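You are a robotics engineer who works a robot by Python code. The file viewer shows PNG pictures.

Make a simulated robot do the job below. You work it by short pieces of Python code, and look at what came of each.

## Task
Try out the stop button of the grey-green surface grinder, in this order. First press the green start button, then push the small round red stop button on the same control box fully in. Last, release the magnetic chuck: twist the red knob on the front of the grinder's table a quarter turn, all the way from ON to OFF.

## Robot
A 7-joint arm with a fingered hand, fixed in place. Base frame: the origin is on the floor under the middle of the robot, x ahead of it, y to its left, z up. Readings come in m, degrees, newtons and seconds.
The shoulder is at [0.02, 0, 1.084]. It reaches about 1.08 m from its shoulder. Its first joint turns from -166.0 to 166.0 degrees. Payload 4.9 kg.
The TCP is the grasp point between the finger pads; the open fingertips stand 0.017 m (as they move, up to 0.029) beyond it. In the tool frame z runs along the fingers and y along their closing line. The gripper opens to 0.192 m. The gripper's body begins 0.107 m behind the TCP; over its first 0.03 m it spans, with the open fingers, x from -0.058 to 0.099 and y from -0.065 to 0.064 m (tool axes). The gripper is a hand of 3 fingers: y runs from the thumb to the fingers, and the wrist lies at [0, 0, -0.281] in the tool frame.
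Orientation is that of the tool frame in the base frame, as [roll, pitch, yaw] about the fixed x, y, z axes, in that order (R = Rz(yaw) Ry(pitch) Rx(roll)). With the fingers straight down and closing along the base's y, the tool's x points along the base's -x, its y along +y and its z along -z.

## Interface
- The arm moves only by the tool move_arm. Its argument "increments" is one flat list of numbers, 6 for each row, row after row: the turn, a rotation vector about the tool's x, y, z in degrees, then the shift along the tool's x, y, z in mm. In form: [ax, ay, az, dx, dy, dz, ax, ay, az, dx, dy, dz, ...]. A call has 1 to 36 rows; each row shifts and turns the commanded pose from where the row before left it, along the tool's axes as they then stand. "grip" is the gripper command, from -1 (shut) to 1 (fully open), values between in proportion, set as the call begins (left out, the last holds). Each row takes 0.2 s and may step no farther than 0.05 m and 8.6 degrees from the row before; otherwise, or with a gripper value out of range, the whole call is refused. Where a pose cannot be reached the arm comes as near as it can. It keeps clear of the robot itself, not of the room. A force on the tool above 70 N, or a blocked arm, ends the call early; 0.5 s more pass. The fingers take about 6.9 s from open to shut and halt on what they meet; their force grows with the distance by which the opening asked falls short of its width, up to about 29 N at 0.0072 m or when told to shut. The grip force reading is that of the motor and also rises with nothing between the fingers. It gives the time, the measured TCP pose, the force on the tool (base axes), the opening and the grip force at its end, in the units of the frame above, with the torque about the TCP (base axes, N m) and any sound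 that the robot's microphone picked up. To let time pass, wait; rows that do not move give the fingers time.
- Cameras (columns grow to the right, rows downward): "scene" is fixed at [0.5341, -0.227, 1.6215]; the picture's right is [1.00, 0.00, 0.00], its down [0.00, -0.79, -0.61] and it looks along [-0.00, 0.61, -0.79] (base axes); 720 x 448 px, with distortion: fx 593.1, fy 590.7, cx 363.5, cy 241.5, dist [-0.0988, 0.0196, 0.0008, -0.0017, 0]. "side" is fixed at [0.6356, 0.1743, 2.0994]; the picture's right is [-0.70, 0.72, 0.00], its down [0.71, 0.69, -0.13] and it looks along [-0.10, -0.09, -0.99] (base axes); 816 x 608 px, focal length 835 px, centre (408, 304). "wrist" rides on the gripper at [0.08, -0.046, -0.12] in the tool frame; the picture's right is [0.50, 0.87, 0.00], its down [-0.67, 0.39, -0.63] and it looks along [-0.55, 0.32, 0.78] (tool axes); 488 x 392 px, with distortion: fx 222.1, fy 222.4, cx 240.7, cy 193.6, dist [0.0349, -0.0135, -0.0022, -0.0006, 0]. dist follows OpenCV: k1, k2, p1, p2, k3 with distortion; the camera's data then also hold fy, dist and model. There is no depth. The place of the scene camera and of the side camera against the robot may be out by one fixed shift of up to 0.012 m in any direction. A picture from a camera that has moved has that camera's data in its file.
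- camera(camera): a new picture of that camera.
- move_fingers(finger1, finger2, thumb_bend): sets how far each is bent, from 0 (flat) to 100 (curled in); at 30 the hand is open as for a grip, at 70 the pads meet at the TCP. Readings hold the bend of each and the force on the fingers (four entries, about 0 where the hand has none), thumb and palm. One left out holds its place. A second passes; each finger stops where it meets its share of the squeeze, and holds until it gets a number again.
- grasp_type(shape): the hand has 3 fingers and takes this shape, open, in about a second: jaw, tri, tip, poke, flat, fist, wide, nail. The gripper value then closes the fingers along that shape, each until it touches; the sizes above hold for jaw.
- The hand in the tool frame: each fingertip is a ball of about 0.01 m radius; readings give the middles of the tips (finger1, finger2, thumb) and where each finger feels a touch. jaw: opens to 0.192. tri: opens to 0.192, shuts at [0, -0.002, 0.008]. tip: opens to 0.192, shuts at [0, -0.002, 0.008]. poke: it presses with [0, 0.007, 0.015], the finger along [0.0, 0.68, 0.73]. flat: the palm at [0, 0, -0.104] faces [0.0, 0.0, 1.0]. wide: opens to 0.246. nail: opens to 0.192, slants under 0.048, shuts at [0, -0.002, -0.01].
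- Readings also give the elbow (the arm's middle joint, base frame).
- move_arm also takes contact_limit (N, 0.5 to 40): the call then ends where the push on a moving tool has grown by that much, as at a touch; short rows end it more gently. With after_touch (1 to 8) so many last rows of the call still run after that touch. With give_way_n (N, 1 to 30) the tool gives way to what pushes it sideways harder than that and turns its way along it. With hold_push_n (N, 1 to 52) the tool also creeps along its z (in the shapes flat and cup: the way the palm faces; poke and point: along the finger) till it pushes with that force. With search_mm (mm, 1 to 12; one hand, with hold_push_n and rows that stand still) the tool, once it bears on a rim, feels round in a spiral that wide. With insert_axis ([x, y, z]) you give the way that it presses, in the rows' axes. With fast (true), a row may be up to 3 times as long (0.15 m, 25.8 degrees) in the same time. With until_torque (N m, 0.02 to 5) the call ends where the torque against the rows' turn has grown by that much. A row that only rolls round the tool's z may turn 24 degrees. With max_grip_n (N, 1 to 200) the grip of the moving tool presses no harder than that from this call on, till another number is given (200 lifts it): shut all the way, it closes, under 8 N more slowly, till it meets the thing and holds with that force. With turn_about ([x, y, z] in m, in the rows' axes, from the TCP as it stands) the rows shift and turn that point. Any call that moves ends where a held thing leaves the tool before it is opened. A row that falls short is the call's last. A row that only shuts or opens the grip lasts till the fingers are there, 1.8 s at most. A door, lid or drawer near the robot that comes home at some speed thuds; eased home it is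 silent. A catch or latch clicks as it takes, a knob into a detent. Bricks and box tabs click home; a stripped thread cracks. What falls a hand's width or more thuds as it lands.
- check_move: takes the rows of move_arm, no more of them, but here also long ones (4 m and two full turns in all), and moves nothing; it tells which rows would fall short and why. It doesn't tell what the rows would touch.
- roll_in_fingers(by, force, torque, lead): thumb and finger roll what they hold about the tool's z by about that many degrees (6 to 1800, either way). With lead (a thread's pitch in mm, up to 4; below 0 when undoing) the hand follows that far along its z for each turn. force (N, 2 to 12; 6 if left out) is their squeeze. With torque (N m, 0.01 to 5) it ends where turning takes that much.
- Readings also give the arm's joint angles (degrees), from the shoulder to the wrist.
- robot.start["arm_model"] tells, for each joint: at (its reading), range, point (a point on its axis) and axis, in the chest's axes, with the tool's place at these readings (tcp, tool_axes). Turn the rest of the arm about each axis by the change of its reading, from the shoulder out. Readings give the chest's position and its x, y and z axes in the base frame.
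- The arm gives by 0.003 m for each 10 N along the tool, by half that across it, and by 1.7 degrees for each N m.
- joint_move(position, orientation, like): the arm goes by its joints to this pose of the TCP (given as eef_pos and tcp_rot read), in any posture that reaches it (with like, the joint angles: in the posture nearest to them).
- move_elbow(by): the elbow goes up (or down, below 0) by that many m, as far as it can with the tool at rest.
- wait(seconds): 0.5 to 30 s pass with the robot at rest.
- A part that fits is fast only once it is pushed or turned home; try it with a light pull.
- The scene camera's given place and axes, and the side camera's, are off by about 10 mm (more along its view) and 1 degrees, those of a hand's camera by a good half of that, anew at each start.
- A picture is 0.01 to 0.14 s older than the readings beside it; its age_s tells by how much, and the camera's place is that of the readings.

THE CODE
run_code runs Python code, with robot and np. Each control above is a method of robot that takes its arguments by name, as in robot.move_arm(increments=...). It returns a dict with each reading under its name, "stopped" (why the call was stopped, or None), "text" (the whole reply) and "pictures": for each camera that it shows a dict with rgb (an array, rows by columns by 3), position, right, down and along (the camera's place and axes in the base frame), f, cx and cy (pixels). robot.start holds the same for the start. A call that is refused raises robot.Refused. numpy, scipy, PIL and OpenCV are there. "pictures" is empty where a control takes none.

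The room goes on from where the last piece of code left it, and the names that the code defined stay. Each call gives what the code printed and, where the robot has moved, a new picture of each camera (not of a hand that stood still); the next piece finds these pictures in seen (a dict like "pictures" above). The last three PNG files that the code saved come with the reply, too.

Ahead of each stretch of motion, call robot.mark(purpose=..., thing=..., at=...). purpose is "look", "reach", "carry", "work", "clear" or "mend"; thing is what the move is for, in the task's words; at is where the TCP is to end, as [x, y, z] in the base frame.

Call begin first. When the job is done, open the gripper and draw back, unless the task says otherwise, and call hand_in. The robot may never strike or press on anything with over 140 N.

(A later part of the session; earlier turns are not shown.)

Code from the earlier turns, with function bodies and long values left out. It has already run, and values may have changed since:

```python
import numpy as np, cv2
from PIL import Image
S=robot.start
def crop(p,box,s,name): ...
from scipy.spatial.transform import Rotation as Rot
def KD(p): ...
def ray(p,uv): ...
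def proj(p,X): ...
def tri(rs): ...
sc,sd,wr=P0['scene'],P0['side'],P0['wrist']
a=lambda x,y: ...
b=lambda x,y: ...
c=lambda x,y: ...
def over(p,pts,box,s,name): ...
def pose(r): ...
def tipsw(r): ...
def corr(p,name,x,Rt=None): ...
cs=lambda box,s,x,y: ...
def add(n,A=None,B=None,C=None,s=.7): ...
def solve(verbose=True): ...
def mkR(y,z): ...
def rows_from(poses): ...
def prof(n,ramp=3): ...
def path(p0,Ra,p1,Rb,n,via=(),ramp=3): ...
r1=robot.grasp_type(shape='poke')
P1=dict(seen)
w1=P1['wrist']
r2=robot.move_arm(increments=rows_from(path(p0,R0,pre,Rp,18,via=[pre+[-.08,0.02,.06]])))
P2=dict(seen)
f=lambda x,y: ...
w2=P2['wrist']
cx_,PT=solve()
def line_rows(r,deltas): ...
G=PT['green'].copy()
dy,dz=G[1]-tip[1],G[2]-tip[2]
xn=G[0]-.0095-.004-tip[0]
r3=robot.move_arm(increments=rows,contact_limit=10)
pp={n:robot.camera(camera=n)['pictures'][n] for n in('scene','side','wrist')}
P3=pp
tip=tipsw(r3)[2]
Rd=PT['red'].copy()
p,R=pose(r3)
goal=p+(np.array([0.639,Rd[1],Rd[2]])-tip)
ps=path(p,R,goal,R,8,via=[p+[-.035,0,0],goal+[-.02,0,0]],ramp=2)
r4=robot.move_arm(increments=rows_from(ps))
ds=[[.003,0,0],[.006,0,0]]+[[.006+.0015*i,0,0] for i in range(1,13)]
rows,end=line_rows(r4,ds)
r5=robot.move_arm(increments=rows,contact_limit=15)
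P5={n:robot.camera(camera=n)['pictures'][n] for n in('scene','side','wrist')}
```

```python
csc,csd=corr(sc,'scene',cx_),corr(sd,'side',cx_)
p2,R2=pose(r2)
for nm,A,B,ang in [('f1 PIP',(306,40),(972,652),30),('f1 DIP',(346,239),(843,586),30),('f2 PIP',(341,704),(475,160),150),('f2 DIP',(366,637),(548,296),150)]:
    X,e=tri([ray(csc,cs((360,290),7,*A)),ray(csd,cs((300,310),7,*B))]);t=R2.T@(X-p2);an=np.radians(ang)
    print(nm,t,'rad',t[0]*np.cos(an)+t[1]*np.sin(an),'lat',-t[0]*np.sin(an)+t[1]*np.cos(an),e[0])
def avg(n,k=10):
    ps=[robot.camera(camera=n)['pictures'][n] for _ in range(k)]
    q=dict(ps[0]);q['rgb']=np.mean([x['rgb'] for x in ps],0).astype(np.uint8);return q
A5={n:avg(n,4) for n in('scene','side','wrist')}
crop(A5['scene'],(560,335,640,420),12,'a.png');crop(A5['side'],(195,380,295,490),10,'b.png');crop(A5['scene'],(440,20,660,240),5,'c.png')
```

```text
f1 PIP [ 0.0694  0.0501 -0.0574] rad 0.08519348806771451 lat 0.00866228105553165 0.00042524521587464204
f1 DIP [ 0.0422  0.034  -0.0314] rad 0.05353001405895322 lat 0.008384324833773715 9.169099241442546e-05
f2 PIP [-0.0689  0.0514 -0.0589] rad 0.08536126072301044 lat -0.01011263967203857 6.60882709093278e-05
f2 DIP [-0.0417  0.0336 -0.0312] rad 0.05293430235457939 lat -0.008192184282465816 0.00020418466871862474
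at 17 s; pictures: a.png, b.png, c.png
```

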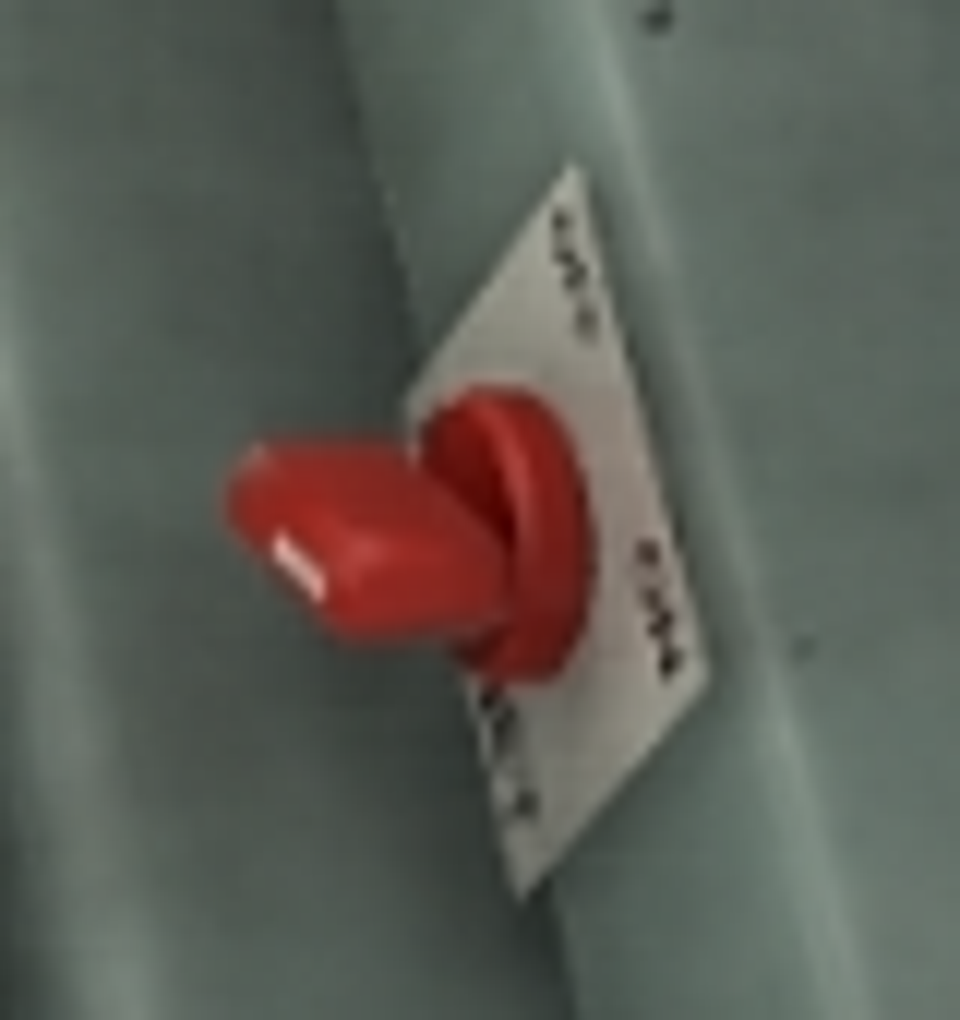

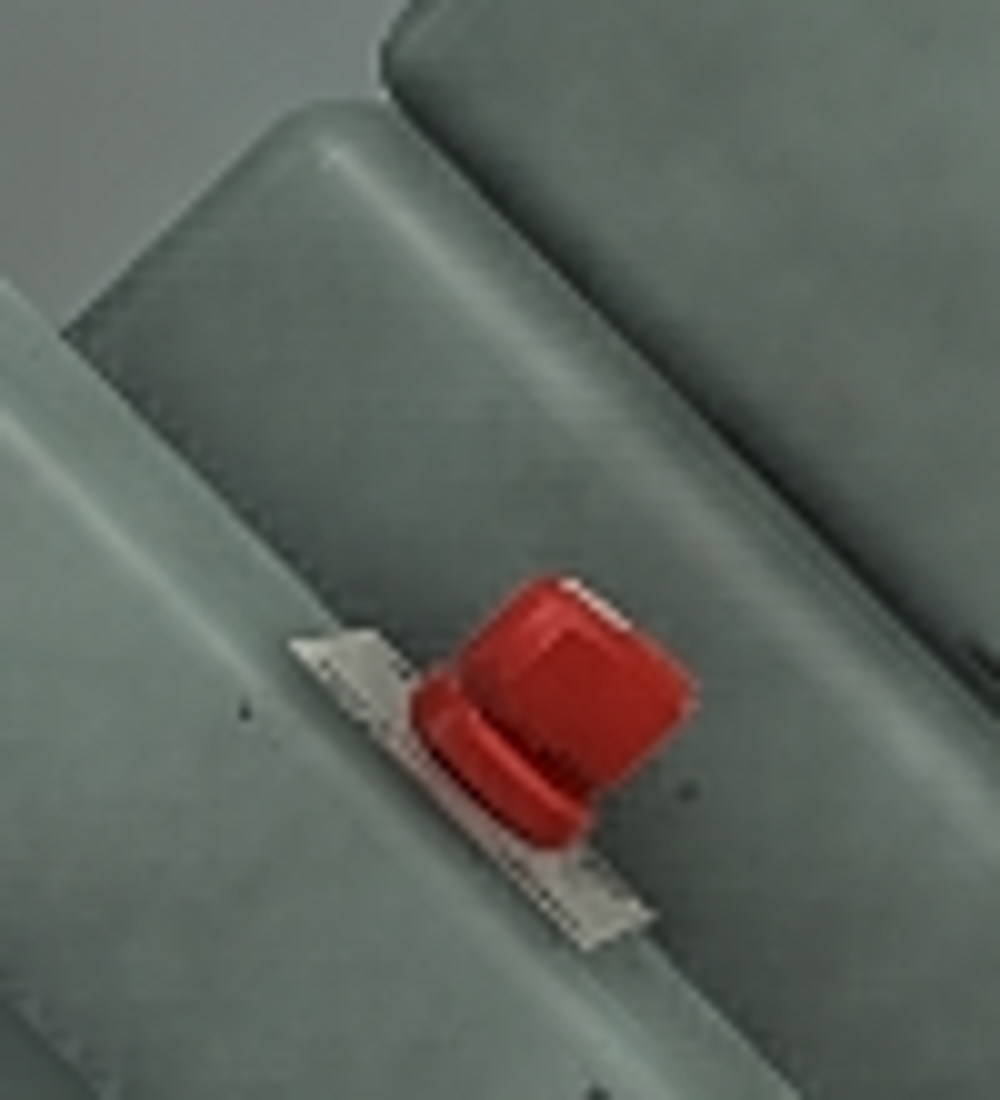

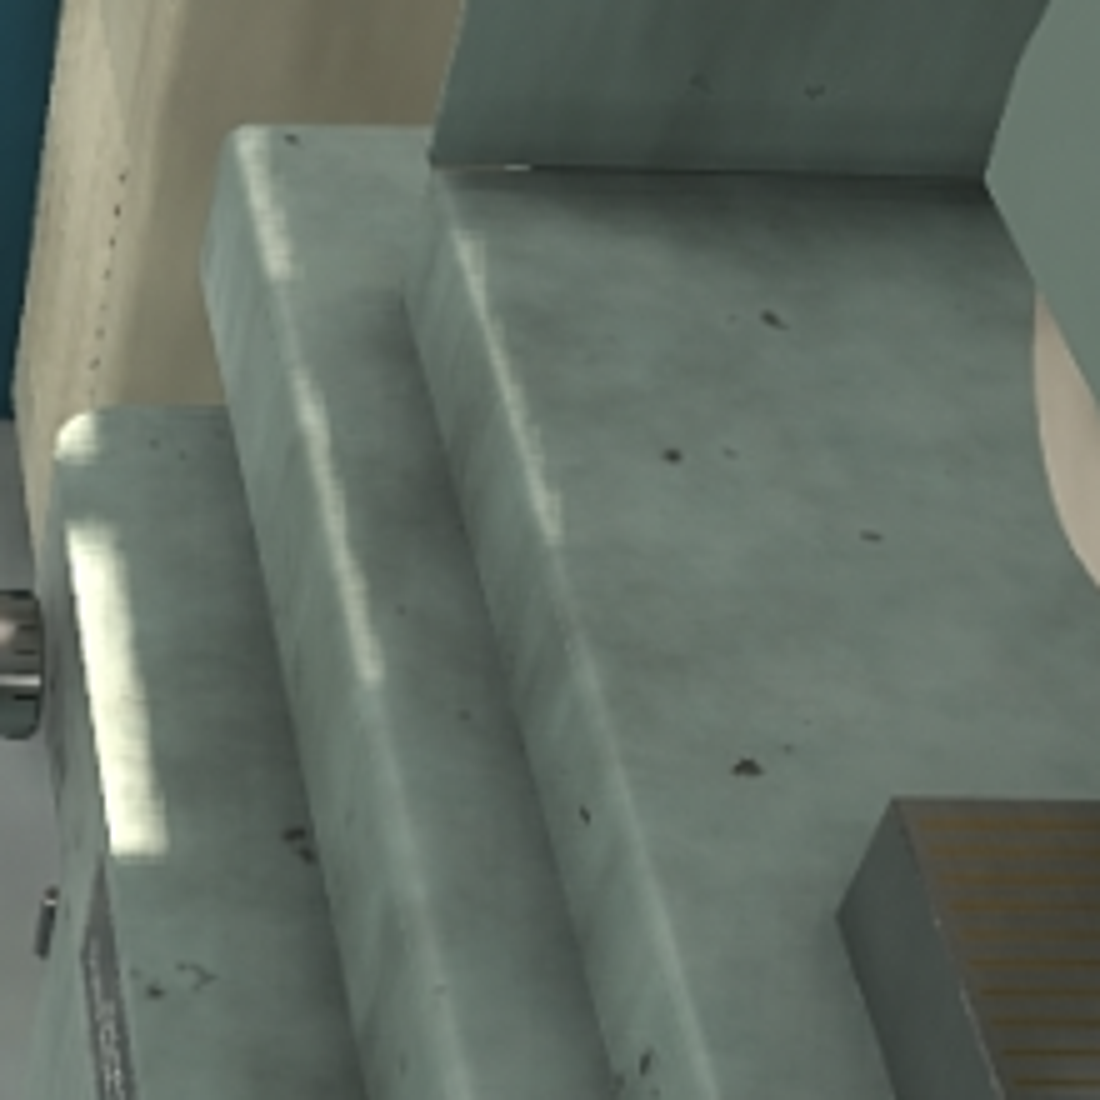

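```python
def plane_hit(p,uv,n,d0):
    o,d=ray(p,uv);n=np.array(n,float);return o+d*((d0-o@n)/(d@n))
cw0=corr(wr,'wrist',cx_)
print('saddle +y corner',tri([ray(csc,cs((440,20),5,240,135)),ray(cw0,cs((0,0),2,622,540))]))
# lines along y: intersect in xz
def xz(rs):
    A=[];B=[]
    for o,d in rs:
        n=np.array([d[2],-d[0]]);n/=np.linalg.norm(n);A.append(n);B.append(n@o[[0,2]])
    return np.linalg.lstsq(np.array(A),np.array(B),rcond=None)[:2]
print('saddle edge',xz([ray(csc,a(600,120)),ray(csd,b(570,830)),ray(cw0,cs((0,0),2,400,459))]))
print('table edge',xz([ray(csc,a(865,100)),ray(csd,b(365,925)),ray(cw0,cs((0,0),2,250,480))]))
print('saddle silhouette from wrist',[plane_hit(corr(w2,'wrist',cx_),cs((210,130),6,672,625),[1,0,0],x) for x in(.76,.77,.78)])
print('box silhouette from wrist',[plane_hit(corr(w2,'wrist',cx_),cs((210,130),6,740,525),[1,0,0],x) for x in(.67,.675,.68)])
print('white inner',tri([ray(csc,cs((560,335),12,277,541)),ray(csd,cs((195,380),10,630,628)),ray(corr(w2,'wrist',cx_),cs((210,130),6,802,687)),ray(corr(P5['wrist'],'wrist',cx_),cs((180,70),4,779,692)),ray(corr(P3['wrist'],'wrist',cx_),cs((150,130),4,743,552))]))
print('white outer',tri([ray(csc,cs((560,335),12,324,594)),ray(csd,cs((195,380),10,562,580)),ray(corr(w2,'wrist',cx_),cs((210,130),6,802,742)),ray(corr(P5['wrist'],'wrist',cx_),cs((180,70),4,780,737)),ray(corr(P3['wrist'],'wrist',cx_),cs((150,130),4,744,594))]))
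def knob_pts(y,z,ang,x0=.790,x1=.810,x2=.8175,hw=.015,ht=.0045,rd=.015):
    u=np.array([0,-np.sin(np.radians(ang)),np.cos(np.radians(ang))]);n=np.array([0,u[2],-u[1]])
    L=[]
    for x in(x0,x1): L.append([np.array([x,y,z])+s*hw*u+t*ht*n for s,t in[(1,1),(1,-1),(-1,-1),(-1,1),(1,1)]])
    for i in range(4): L.append([L[0][i],L[1][i]])
    for x in(x1,x2): L.append([np.array([x,y+rd*np.cos(t),z+rd*np.sin(t)]) for t in np.linspace(0,2*np.pi,30)])
    return L
def tile(p,L,cen,half,size=400):
    u,v=proj(p,np.array(cen))[0];box=(int(u-half),int(v-half),int(u-half)+2*half,int(v-half)+2*half);s=size/(2*half)
    im=np.array(Image.fromarray(p['rgb']).crop(box).resize((size,size),Image.BICUBIC))
    for l in L:
        q=((proj(p,np.array(l))+.5-box[:2])*s).astype(np.int32);cv2.polylines(im,[q],False,(0,255,255),1)
    return im
L=knob_pts(.0682,.9595,45);cen=[.805,.068,.96]
ims=[tile(corr(A5['scene'],'scene',cx_),L,cen,24),tile(corr(A5['side'],'side',cx_),L,cen,22)]+[tile(corr(q['wrist'],'wrist',cx_),L,cen,25) for q in(P1,P2,P3,A5)]
Image.fromarray(np.vstack([np.hstack(ims[:3]),np.hstack(ims[3:])])).save('a.png')
# finger joints, open and poke, from hub centres
def hub(p,r,uv,ang,lat):
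    P,R=pose(r);an=np.radians(ang);n=R@np.array([-np.sin(an),np.cos(an),0])
    X=plane_hit(p,uv,n,n@P+lat);t=R.T@(X-P);return np.array([t[0]*np.cos(an)+t[1]*np.sin(an),t[2]])
print('open f2 PIP',hub(csc,S,cs((180,0),5,851,99),150,.009),'DIP',hub(csc,S,cs((180,0),5,905,228),150,.0083))
print('open f1 PIP',hub(csc,S,cs((180,0),5,142,104),30,-.009),'DIP',hub(csc,S,cs((180,0),5,130,232),30,-.0083))
cw1=corr(w1,'wrist',cx_)
print('poke thumb PIP',hub(cw1,r1,cs((0,60),3,555,435),270,.011),'DIP',hub(cw1,r1,cs((0,60),3,684,356),270,.0083))
print('open thumb PIP',hub(cw0,S,cs((0,0),2,57,322),270,.011),'DIP',hub(cw0,S,cs((0,0),2,102,203),270,.0083))
print('base f1',R2.T@(tri([ray(csc,cs((360,290),7,60,100)),ray(csd,cs((300,310),7,1090,370))])[0]-p2))
print('base f2',R2.T@(tri([ray(csc,cs((360,290),7,25,550)),ray(csd,cs((300,310),7,745,40))])[0]-p2))
```

```text
saddle +y corner (array([0.7748, 0.7965, 0.9294]), [np.float64(0.001791651826162832), np.float64(0.0017916518261629085)])
saddle edge (array([0.7801, 0.9253]), array([0.]))
table edge (array([0.8257, 0.989 ]), array([0.]))
saddle silhouette from wrist [array([0.76  , 0.0681, 0.9292]), array([0.77  , 0.0631, 0.9299]), array([0.78  , 0.0581, 0.9306])]
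box silhouette from wrist [array([0.67  , 0.1327, 0.9179]), array([0.675 , 0.1307, 0.9181]), array([0.68  , 0.1287, 0.9183])]
white inner (array([0.7892, 0.068 , 0.9593]), [np.float64(0.0006658997507316193), np.float64(0.0005380707474055733), np.float64(0.0008859173109310233), np.float64(0.0005470241572289539), np.float64(0.00020300435391298614)])
white outer (array([0.7895, 0.0584, 0.969 ]), [np.float64(0.0002631422037173705), np.float64(0.0004177632911027793), np.float64(0.0012210701059220958), np.float64(0.0009853987747500271), np.float64(8.223667764585194e-05)])
open f2 PIP [ 0.0881 -0.0553] DIP [ 0.1023 -0.0159]
open f1 PIP [ 0.0879 -0.0563] DIP [ 0.1022 -0.0171]
poke thumb PIP [ 0.0328 -0.0469] DIP [ 0.0121 -0.009 ]
open thumb PIP [ 0.0853 -0.055 ] DIP [ 0.1019 -0.0143]
base f1 [ 0.0469  0.0265 -0.1058]
base f2 [-0.0462  0.0247 -0.1081]
at 17 s; pictures: a.png
```

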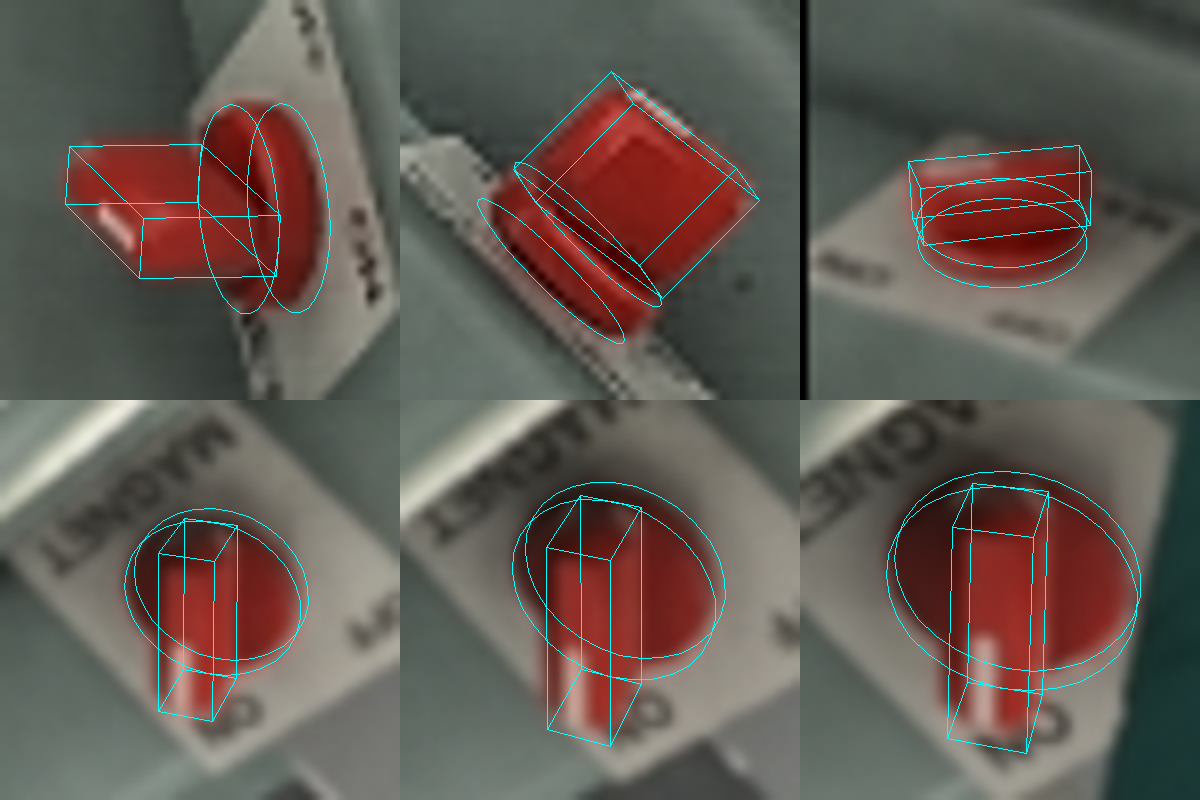

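```python
KN=np.array([0.798,0.0683,0.9592])
def un(ang):
    u=np.array([0,-np.sin(np.radians(ang)),np.cos(np.radians(ang))]);return u,np.array([0,u[2],-u[1]])
e=[np.array([np.cos(t),np.sin(t),0]) for t in np.radians([30,150,270])];ez=np.array([0,0,1.])
def finger(r):
    if r=='curl': return [(.05,-.113),(.085,-.058),(.053,-.031),(.028,-.039)]
    s=(r+.0037)/.1097
    return [(.05,-.113),(.0328+.054*s+.012*s*(1-s),-.047-.0085*s+.016*s*(1-s)),(.012+.09*s+.008*s*(1-s),-.009-.007*s+.01*s*(1-s)),(r,.008)]
def handpts(fs):
    P=[]
    for i,f_ in enumerate(fs):
        J=[r*e[i]+z*ez for r,z in finger(f_)]
        for k_,rad in enumerate([.0125,.011,.0102]):
            for s in np.linspace(0,1,6): P.append((J[k_]*(1-s)+J[k_+1]*s,rad,f'f{i}l{k_}'))
    for t in np.linspace(0,2*np.pi,24,endpoint=False):
        for z in(-.107,-.135,-.165): P.append((np.array([.066*np.cos(t),.066*np.sin(t),z]),0,'body'))
    P.append((np.array([.085,-.049,-.127]),.024,'cam'))
    return P
BOX={'box':([.669,-.025,.76],[.77,.2,.918]),'saddle':([.768,-.03,.8],[1.1,.8,.930]),'table':([.8175,-.2,.93],[1.1,.75,.995]),'btn':([.657,.03,.838],[.67,.15,.863])}
def clear(p,R,fs):
    H=handpts(fs);X=p+np.array([h[0] for h in H])@R.T;rad=np.array([h[1] for h in H]);out={}
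    for n,(lo,hi) in BOX.items():
        d=np.linalg.norm(np.maximum(np.maximum(lo-X,X-hi),0),axis=1)-rad;i=d.argmin();out[n]=(round(float(d[i])*1000,1),H[i][2])
    return out
def kpose(ang,alpha=42,u0=.005):
    u,n=un(ang);al=np.radians(alpha);ex=np.array([1.,0,0])
    z=np.cos(al)*ex-np.sin(al)*u; t=np.sin(al)*ex+np.cos(al)*u
    R=np.array([t,np.cross(z,t),z]).T@np.array([e[1],np.cross(ez,e[1]),ez])
    pin=-.0087*e[1]+.008*ez
    return KN+u0*u-R@pin,R
for al in(35,42,48):
    for ang,r in[(45,.022),(45,.0173),(0,.0173),(-45,.0173),(-50,.0173),(-47,.022)]:
        print(al,ang,r,clear(*kpose(ang,al),[r,'curl',r]))
pk,Rk=kpose(45);u,n=un(45)
prek=pk+np.array([-.04,0,0])+.018*u
p,R=pose(r5)
ps=path(p,R,prek,Rk,16,via=[p+[-.07,0,0],np.array([.62,prek[1],prek[2]+.02])])
for q in ps: print(q[0],clear(*q,['curl','curl',0]))
rowsA=rows_from(ps)
full=ps+[(pk,Rk)]+[kpose(g) for g in np.linspace(45,-52,14)[1:]]
print(robot.check_move(increments=rows_from(full))['text'])
```

```text
35 45 0.022 {'box': (15.2, 'f2l1'), 'saddle': (2.5, 'f2l1'), 'table': (10.6, 'f0l2'), 'btn': (80.8, 'cam')}
35 45 0.0173 {'box': (18.7, 'f2l0'), 'saddle': (6.1, 'f2l1'), 'table': (9.3, 'f0l2'), 'btn': (80.8, 'cam')}
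35 0 0.0173 {'box': (36.2, 'cam'), 'saddle': (24.0, 'f0l2'), 'table': (9.3, 'f0l2'), 'btn': (83.4, 'cam')}
35 -45 0.0173 {'box': (18.7, 'f0l0'), 'saddle': (6.1, 'f0l1'), 'table': (9.3, 'f0l2'), 'btn': (80.8, 'cam')}
35 -50 0.0173 {'box': (14.8, 'f0l0'), 'saddle': (4.0, 'f0l1'), 'table': (9.3, 'f0l2'), 'btn': (80.2, 'cam')}
35 -47 0.022 {'box': (14.2, 'f0l1'), 'saddle': (1.6, 'f0l1'), 'table': (10.6, 'f0l2'), 'btn': (80.5, 'cam')}
42 45 0.022 {'box': (17.5, 'f2l1'), 'saddle': (4.1, 'f2l1'), 'table': (9.0, 'f1l1'), 'btn': (94.2, 'cam')}
42 45 0.0173 {'box': (20.9, 'f2l1'), 'saddle': (7.6, 'f2l1'), 'table': (9.0, 'f1l1'), 'btn': (94.2, 'cam')}
42 0 0.0173 {'box': (42.7, 'f0l1'), 'saddle': (24.0, 'f0l2'), 'table': (9.3, 'f0l2'), 'btn': (102.5, 'cam')}
42 -45 0.0173 {'box': (20.9, 'f0l1'), 'saddle': (7.6, 'f0l1'), 'table': (9.0, 'f1l1'), 'btn': (94.1, 'cam')}
42 -50 0.0173 {'box': (18.3, 'f0l1'), 'saddle': (5.3, 'f0l1'), 'table': (4.4, 'f1l1'), 'btn': (92.3, 'cam')}
42 -47 0.022 {'box': (16.4, 'f0l1'), 'saddle': (3.1, 'f0l1'), 'table': (7.2, 'f1l1'), 'btn': (93.4, 'cam')}
48 45 0.022 {'box': (19.2, 'f2l1'), 'saddle': (5.4, 'f2l1'), 'table': (6.3, 'f1l2'), 'btn': (105.4, 'cam')}
48 45 0.0173 {'box': (22.8, 'f2l1'), 'saddle': (8.8, 'f2l1'), 'table': (6.3, 'f1l2'), 'btn': (105.4, 'cam')}
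48 0 0.0173 {'box': (43.7, 'f0l2'), 'saddle': (24.0, 'f0l2'), 'table': (9.3, 'f0l2'), 'btn': (118.6, 'cam')}
48 -45 0.0173 {'box': (22.8, 'f0l1'), 'saddle': (8.8, 'f0l1'), 'table': (6.3, 'f1l2'), 'btn': (105.3, 'cam')}
48 -50 0.0173 {'box': (20.0, 'f0l1'), 'saddle': (6.4, 'f0l1'), 'table': (1.6, 'f1l1'), 'btn': (102.4, 'cam')}
48 -47 0.022 {'box': (18.2, 'f0l1'), 'saddle': (4.4, 'f0l1'), 'table': (4.5, 'f1l1'), 'btn': (104.2, 'cam')}
[0.6478 0.0803 0.8557] {'box': (5.2, 'f2l2'), 'saddle': (104.2, 'f2l2'), 'table': (166.1, 'f0l1'), 'btn': (-6.8, 'f2l2')}
[0.6442 0.0803 0.8558] {'box': (8.7, 'f2l2'), 'saddle': (107.7, 'f2l2'), 'table': (169.4, 'f1l1'), 'btn': (-3.3, 'f2l2')}
[0.6365 0.0799 0.8572] {'box': (16.4, 'f2l2'), 'saddle': (115.4, 'f2l2'), 'table': (176.1, 'f1l1'), 'btn': (4.4, 'f2l2')}
[0.6265 0.0787 0.8622] {'box': (26.3, 'f2l2'), 'saddle': (125.3, 'f2l2'), 'table': (184.0, 'f1l1'), 'btn': (14.3, 'f2l2')}
[0.619  0.0764 0.8712] {'box': (33.7, 'f2l2'), 'saddle': (132.7, 'f2l2'), 'table': (189.1, 'f1l1'), 'btn': (21.9, 'f2l2')}
[0.6151 0.0735 0.8829] {'box': (37.5, 'f2l2'), 'saddle': (136.5, 'f2l2'), 'table': (191.0, 'f1l1'), 'btn': (28.5, 'f2l2')}
[0.6148 0.0699 0.8967] {'box': (37.8, 'f2l2'), 'saddle': (136.8, 'f2l2'), 'table': (189.8, 'f1l1'), 'btn': (35.9, 'f2l2')}
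[0.6181 0.0661 0.9118] {'box': (34.5, 'f2l2'), 'saddle': (133.5, 'f2l2'), 'table': (184.3, 'f2l2'), 'btn': (44.6, 'f2l2')}
[0.6249 0.062  0.9273] {'box': (28.0, 'f2l2'), 'saddle': (126.7, 'f2l2'), 'table': (176.3, 'f2l2'), 'btn': (54.8, 'f2l2')}
[0.6351 0.0579 0.9424] {'box': (23.8, 'f2l2'), 'saddle': (116.7, 'f2l2'), 'table': (165.7, 'f1l1'), 'btn': (66.3, 'f2l2')}
[0.6488 0.054  0.9565] {'box': (26.6, 'f2l2'), 'saddle': (104.9, 'f2l2'), 'table': (150.8, 'f1l1'), 'btn': (77.5, 'f2l1')}
[0.6659 0.0505 0.9686] {'box': (34.7, 'f2l2'), 'saddle': (91.7, 'f2l2'), 'table': (133.3, 'f1l1'), 'btn': (86.5, 'f2l1')}
[0.6863 0.0475 0.978 ] {'box': (40.5, 'f2l1'), 'saddle': (77.2, 'f2l2'), 'table': (113.3, 'f1l1'), 'btn': (95.6, 'f2l1')}
[0.7101 0.0453 0.984 ] {'box': (46.2, 'f2l1'), 'saddle': (61.8, 'f2l2'), 'table': (90.8, 'f1l1'), 'btn': (102.6, 'f2l0')}
[0.7342 0.0441 0.9857] {'box': (47.4, 'f2l0'), 'saddle': (48.6, 'f2l2'), 'table': (67.1, 'f2l2'), 'btn': (105.1, 'f2l0')}
[0.7508 0.0437 0.9847] {'box': (45.9, 'f2l0'), 'saddle': (41.8, 'f2l2'), 'table': (50.6, 'f2l2'), 'btn': (107.6, 'f2l0')}
[0.7579 0.0437 0.9838] {'box': (44.8, 'f2l0'), 'saddle': (38.7, 'f2l1'), 'table': (43.5, 'f2l2'), 'btn': (109.0, 'f2l0')}
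would fall short: row 3, 4, 5, 6, 7, 8, 9, 10, 11, 12, 13, 14, 15, 16, 17 (row 3: joint 3, 5 at its end (1 is at the shoulder); short by 0.012 m and 3.0 degrees; another posture of the arm reaches the last pose)
fingertips at the last pose, as now bent (base frame): [[0.758, 0.109, 0.96], [0.787, 0.119, 0.999], [0.803, 0.078, 0.967]]
at 17 s; pictures: scene, wrist, side
```

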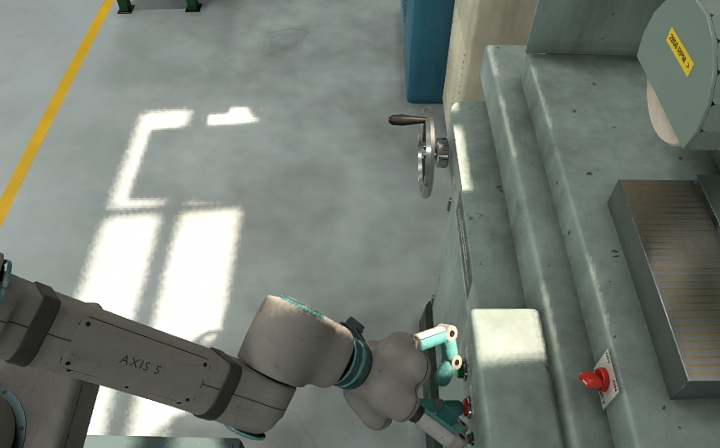

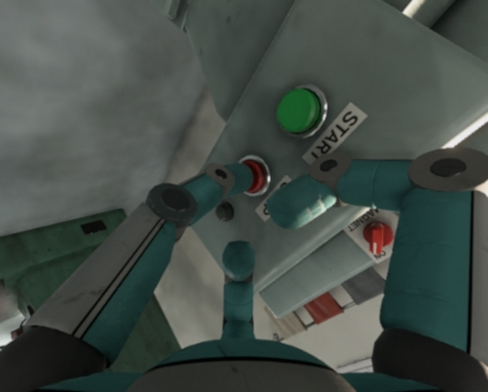

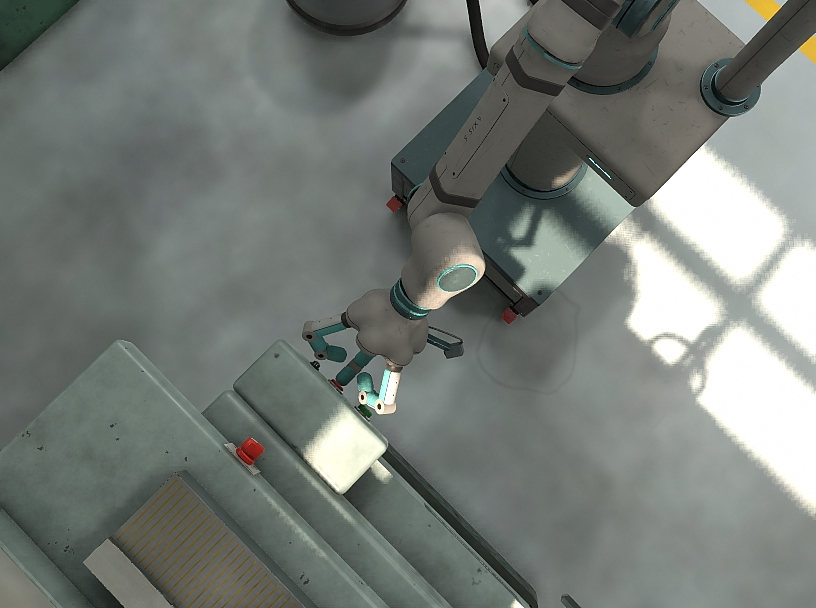

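```python
AL=39
pk,Rk=kpose(45,AL);prek=pk+np.array([-.04,0,0])+.015*u
def path2(p0,Ra,p1,Rb,n,via,s0,ramp=3):
    base=path(p0,Ra,p1,Rb,n,via,ramp);rv=Rot.from_matrix(Ra.T@Rb).as_rotvec();out=[]
    for (q,_),s in zip(base,prof(n,ramp)):
        t=np.clip((s-s0)/(1-s0),0,1);t=t*t*(2-t)
        out.append((q,Ra@Rot.from_rotvec(rv*t).as_matrix()))
    return out
for s0 in(.1,.25,.4):
  for back in(.06,):
    ps=path2(p,R,prek,Rk,18,[p+[-back,0.005,0],np.array([.62,p[1],prek[2]+.025])],s0)
    full=ps+[(pk,Rk)]+[kpose(g,AL) for g in np.linspace(45,-52,14)[1:]]
    print(s0,back,min(clear(*q,['curl','curl',0])['box'][0] for q in ps[4:]),robot.check_move(increments=rows_from(full))['text'])
```

```text
0.1 0.06 21.7 would fall short: row 7, 8, 9, 10, 11, 12, 13, 14, 15, 16, 17, 18, 19 (row 7: joint 3 at its end (1 is at the shoulder); short by 0.01 m and 2.0 degrees; another posture of the arm reaches the last pose)
fingertips at the last pose, as now bent (base frame): [[0.757, 0.107, 0.959], [0.784, 0.118, 0.999], [0.803, 0.078, 0.967]]
0.25 0.06 21.7 would fall short: row 9, 10, 11 (row 9: joint 3 at its end (1 is at the shoulder); short by 0.006 m and 1.0 degrees; another posture of the arm reaches the last pose)
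fingertips at the last pose, as now bent (base frame): [[0.757, 0.107, 0.959], [0.784, 0.118, 0.999], [0.803, 0.078, 0.967]]
0.4 0.06 21.7 every row is in reach
fingertips at the last pose, as now bent (base frame): [[0.757, 0.107, 0.959], [0.784, 0.118, 0.999], [0.803, 0.078, 0.967]]
at 17 s; pictures: scene, wrist, side
```

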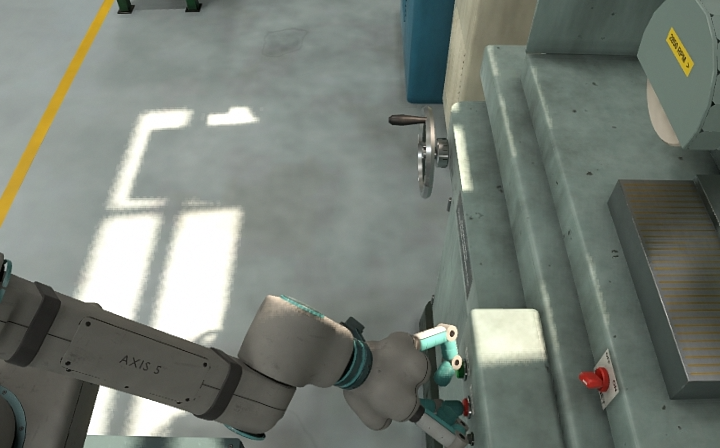

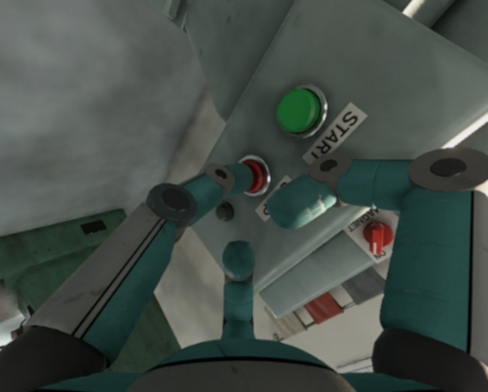

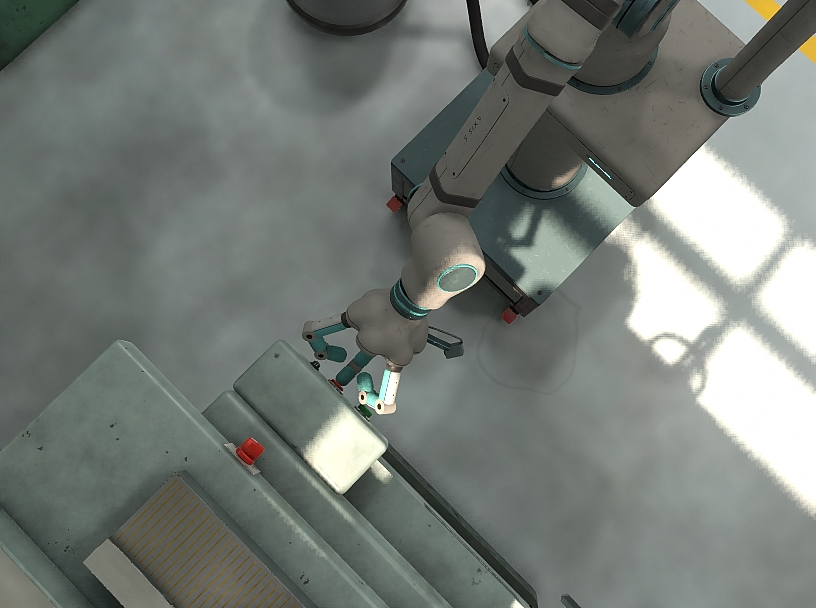

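```python
robot.mark(purpose="reach",thing="red knob of the magnetic chuck",at=[float(v) for v in prek])
r6=robot.move_arm(increments=rows_from(ps));print(prek,Rot.from_matrix(Rk).as_euler('xyz',degrees=True));print(r6['text'])
if r6['stopped'] is None and np.linalg.norm(pose(r6)[0]-prek)<.006:
    r7=robot.move_fingers(finger1=65,thumb_bend=65);print(r7['text'])
```

```text
[0.7573 0.0458 0.9817] [116.6388   7.0277 123.3076]
time: 21.1
eef_pos: [0.7566, 0.0453, 0.982]
tcp_rot: [116.2, 7.3, 123.3]
wrist_force: [0.2, 0.6, 0.2]
wrist_torque: [0.02, -0.01, 0.0]
grip_width: 0.0
grasp_force: 0.1
shape: poke
bend: [76.0, 77.0, 91.0]
finger forces: [0.0, 0.0, 0.0, 0.0, 0.0, 0.0]
fingertips: [[0.0252, 0.0134, -0.0389], [-0.0245, 0.014, -0.0392], [0.0003, 0.0003, 0.0079]]
joint angles: [7.1, -15.3, 80.8, 64.7, -76.4, -33.7, 47.6]
elbow: [0.1515, -0.0186, 1.2969]
joints allow a turn about the tool's z of: [140.0, -230.0]
chest position: [-0.0001, -0.0006, 1.084]
chest axes: [[1.0, -0.0004, 0.0], [0.0004, 1.0, 0.0], [0.0, 0.0, 1.0]]
time: 22.4
eef_pos: [0.7564, 0.0455, 0.982]
tcp_rot: [116.2, 7.3, 123.2]
wrist_force: [-0.2, -0.7, 0.7]
mean force: [0.13, -0.06, 0.16]
wrist_torque: [-0.02, 0.0, 0.02]
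grip_width: 0.0415
grasp_force: 0.0
shape: fingers
bend: [83.0, 77.0, 33.0]
finger forces: [0.0, 0.0, 0.1, 0.0, 0.0, 0.0]
fingertips: [[0.0029, 0.0019, -0.0308], [-0.0245, 0.014, -0.0392], [-0.0006, -0.032, 0.0145]]
joint angles: [7.0, -15.4, 80.9, 64.7, -76.3, -33.6, 47.5]
elbow: [0.1548, -0.0177, 1.2988]
chest position: [0.0, -0.0006, 1.084]
chest axes: [[1.0, -0.0004, -0.0001], [0.0004, 1.0, 0.0], [0.0001, 0.0, 1.0]]
at 22 s; pictures: scene, wrist, side
```

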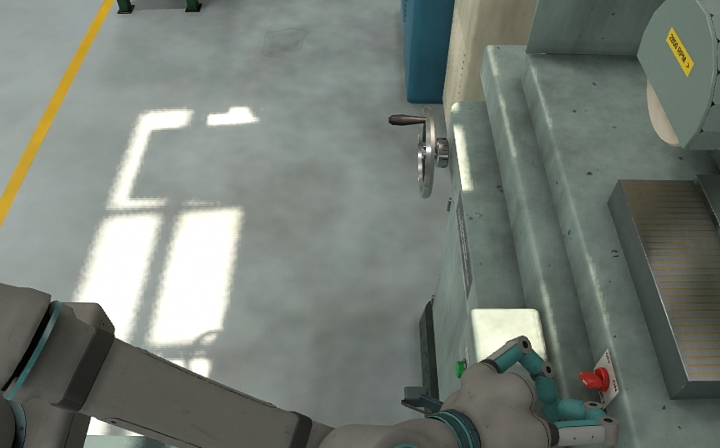

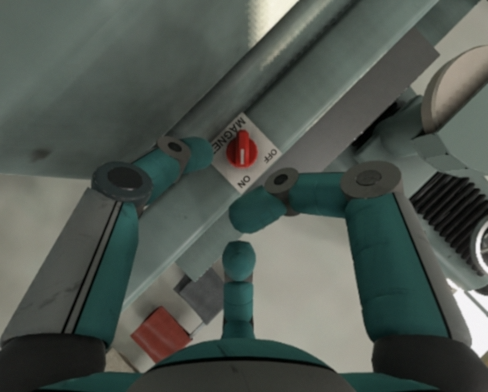

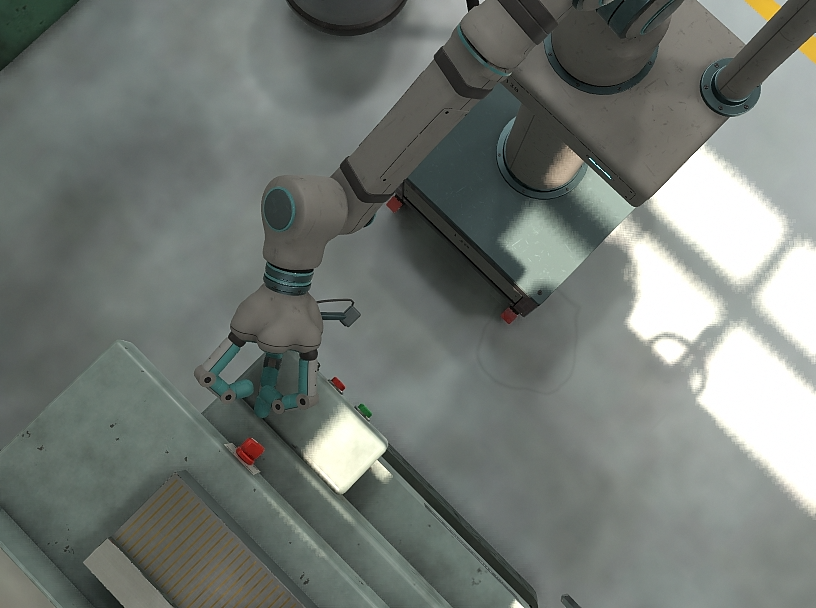

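```python
r8=robot.wait(seconds=1.0);print(r8['text'])
```

```text
time: 23.4
eef_pos: [0.7564, 0.0455, 0.982]
tcp_rot: [116.2, 7.3, 123.2]
wrist_force: [0.1, 0.1, -0.1]
mean force: [-0.21, -0.19, 0.27]
wrist_torque: [0.0, 0.03, 0.01]
grip_width: 0.015
grasp_force: 0.0
shape: fingers
bend: [78.0, 77.0, 66.0]
finger forces: [0.1, 0.0, 0.1, 0.0, 0.0, 0.0]
fingertips: [[0.0026, 0.0015, -0.0147], [-0.0245, 0.014, -0.0392], [-0.0001, -0.0203, 0.0058]]
joint angles: [7.0, -15.4, 80.9, 64.7, -76.3, -33.6, 47.5]
elbow: [0.1548, -0.0177, 1.2988]
chest position: [0.0, -0.0006, 1.084]
chest axes: [[1.0, -0.0004, -0.0001], [0.0004, 1.0, 0.0], [0.0001, 0.0, 1.0]]
at 23 s; pictures: scene, wrist, side
```

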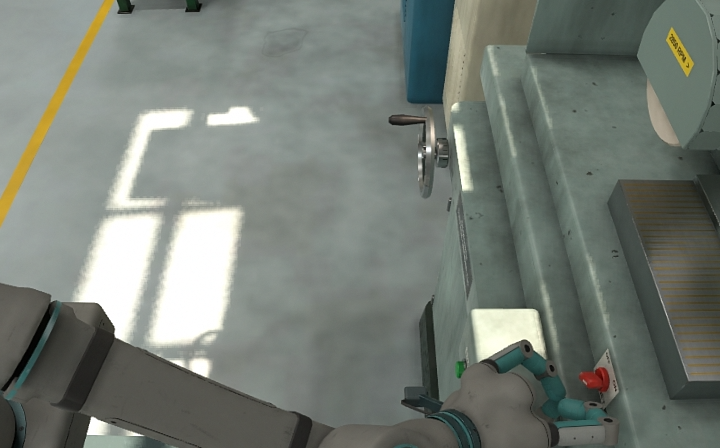

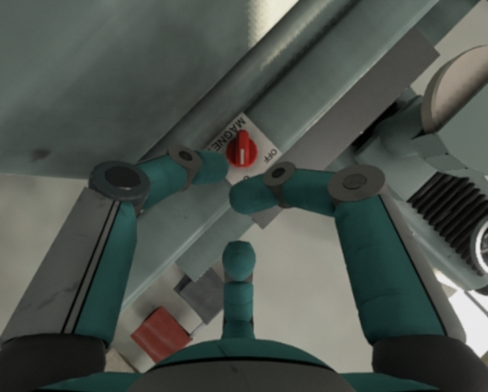

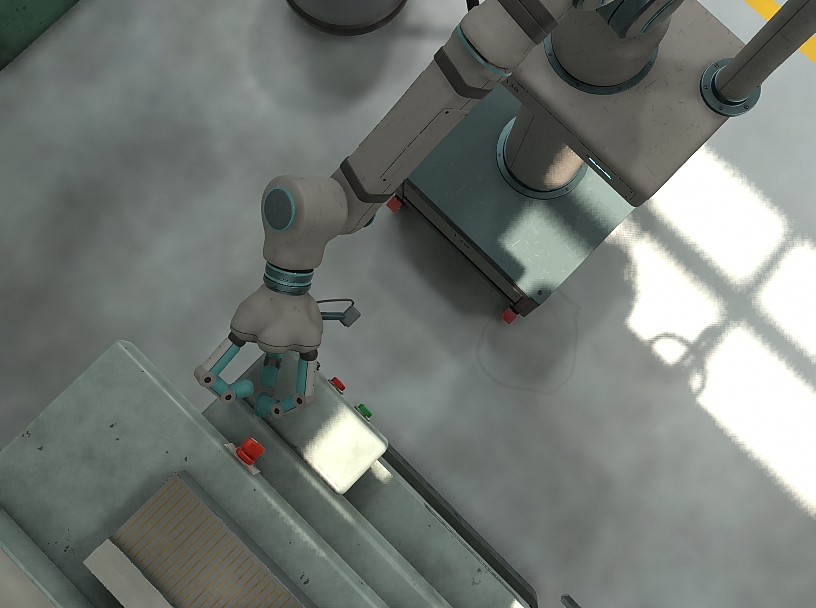

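```python
r8=robot.wait(seconds=2.5);print(r8['text'])
A8={n:avg(n,2) for n in('scene','side','wrist')}
L=knob_pts(KN[1],KN[2],45,x0=.7895,x1=.8105,hw=.0145,ht=.005,rd=.0145)
cw=corr(A8['wrist'],'wrist',cx_)
Image.fromarray(np.hstack([tile(cw,L,cen,30,600),tile(cw,[],cen,30,600)])).save('a.png')
over(cw,list(tipsw(r8))+list(PT.values()),(150,100,350,240),6,'b.png')
over(corr(A8['side'],'side',cx_),list(tipsw(r8)),(180,320,340,480),6,'c.png')
```

```text
time: 25.9
eef_pos: [0.7564, 0.0455, 0.982]
tcp_rot: [116.2, 7.3, 123.2]
wrist_force: [1.0, 0.2, 0.8]
mean force: [0.04, 0.02, 0.08]
wrist_torque: [0.03, 0.01, 0.02]
grip_width: 0.017
grasp_force: 0.1
shape: fingers
bend: [65.0, 77.0, 66.0]
finger forces: [0.1, 0.0, 0.0, 0.1, 0.0, 0.1]
fingertips: [[0.0199, 0.0109, 0.0079], [-0.0245, 0.014, -0.0392], [0.001, -0.0127, -0.0012]]
joint angles: [7.0, -15.4, 80.9, 64.7, -76.3, -33.6, 47.5]
elbow: [0.1548, -0.0177, 1.2988]
chest position: [0.0, -0.0006, 1.084]
chest axes: [[1.0, -0.0004, -0.0001], [0.0004, 1.0, 0.0], [0.0001, 0.0, 1.0]]
at 26 s; pictures: scene, wrist, side, a.png, b.png, c.png
```

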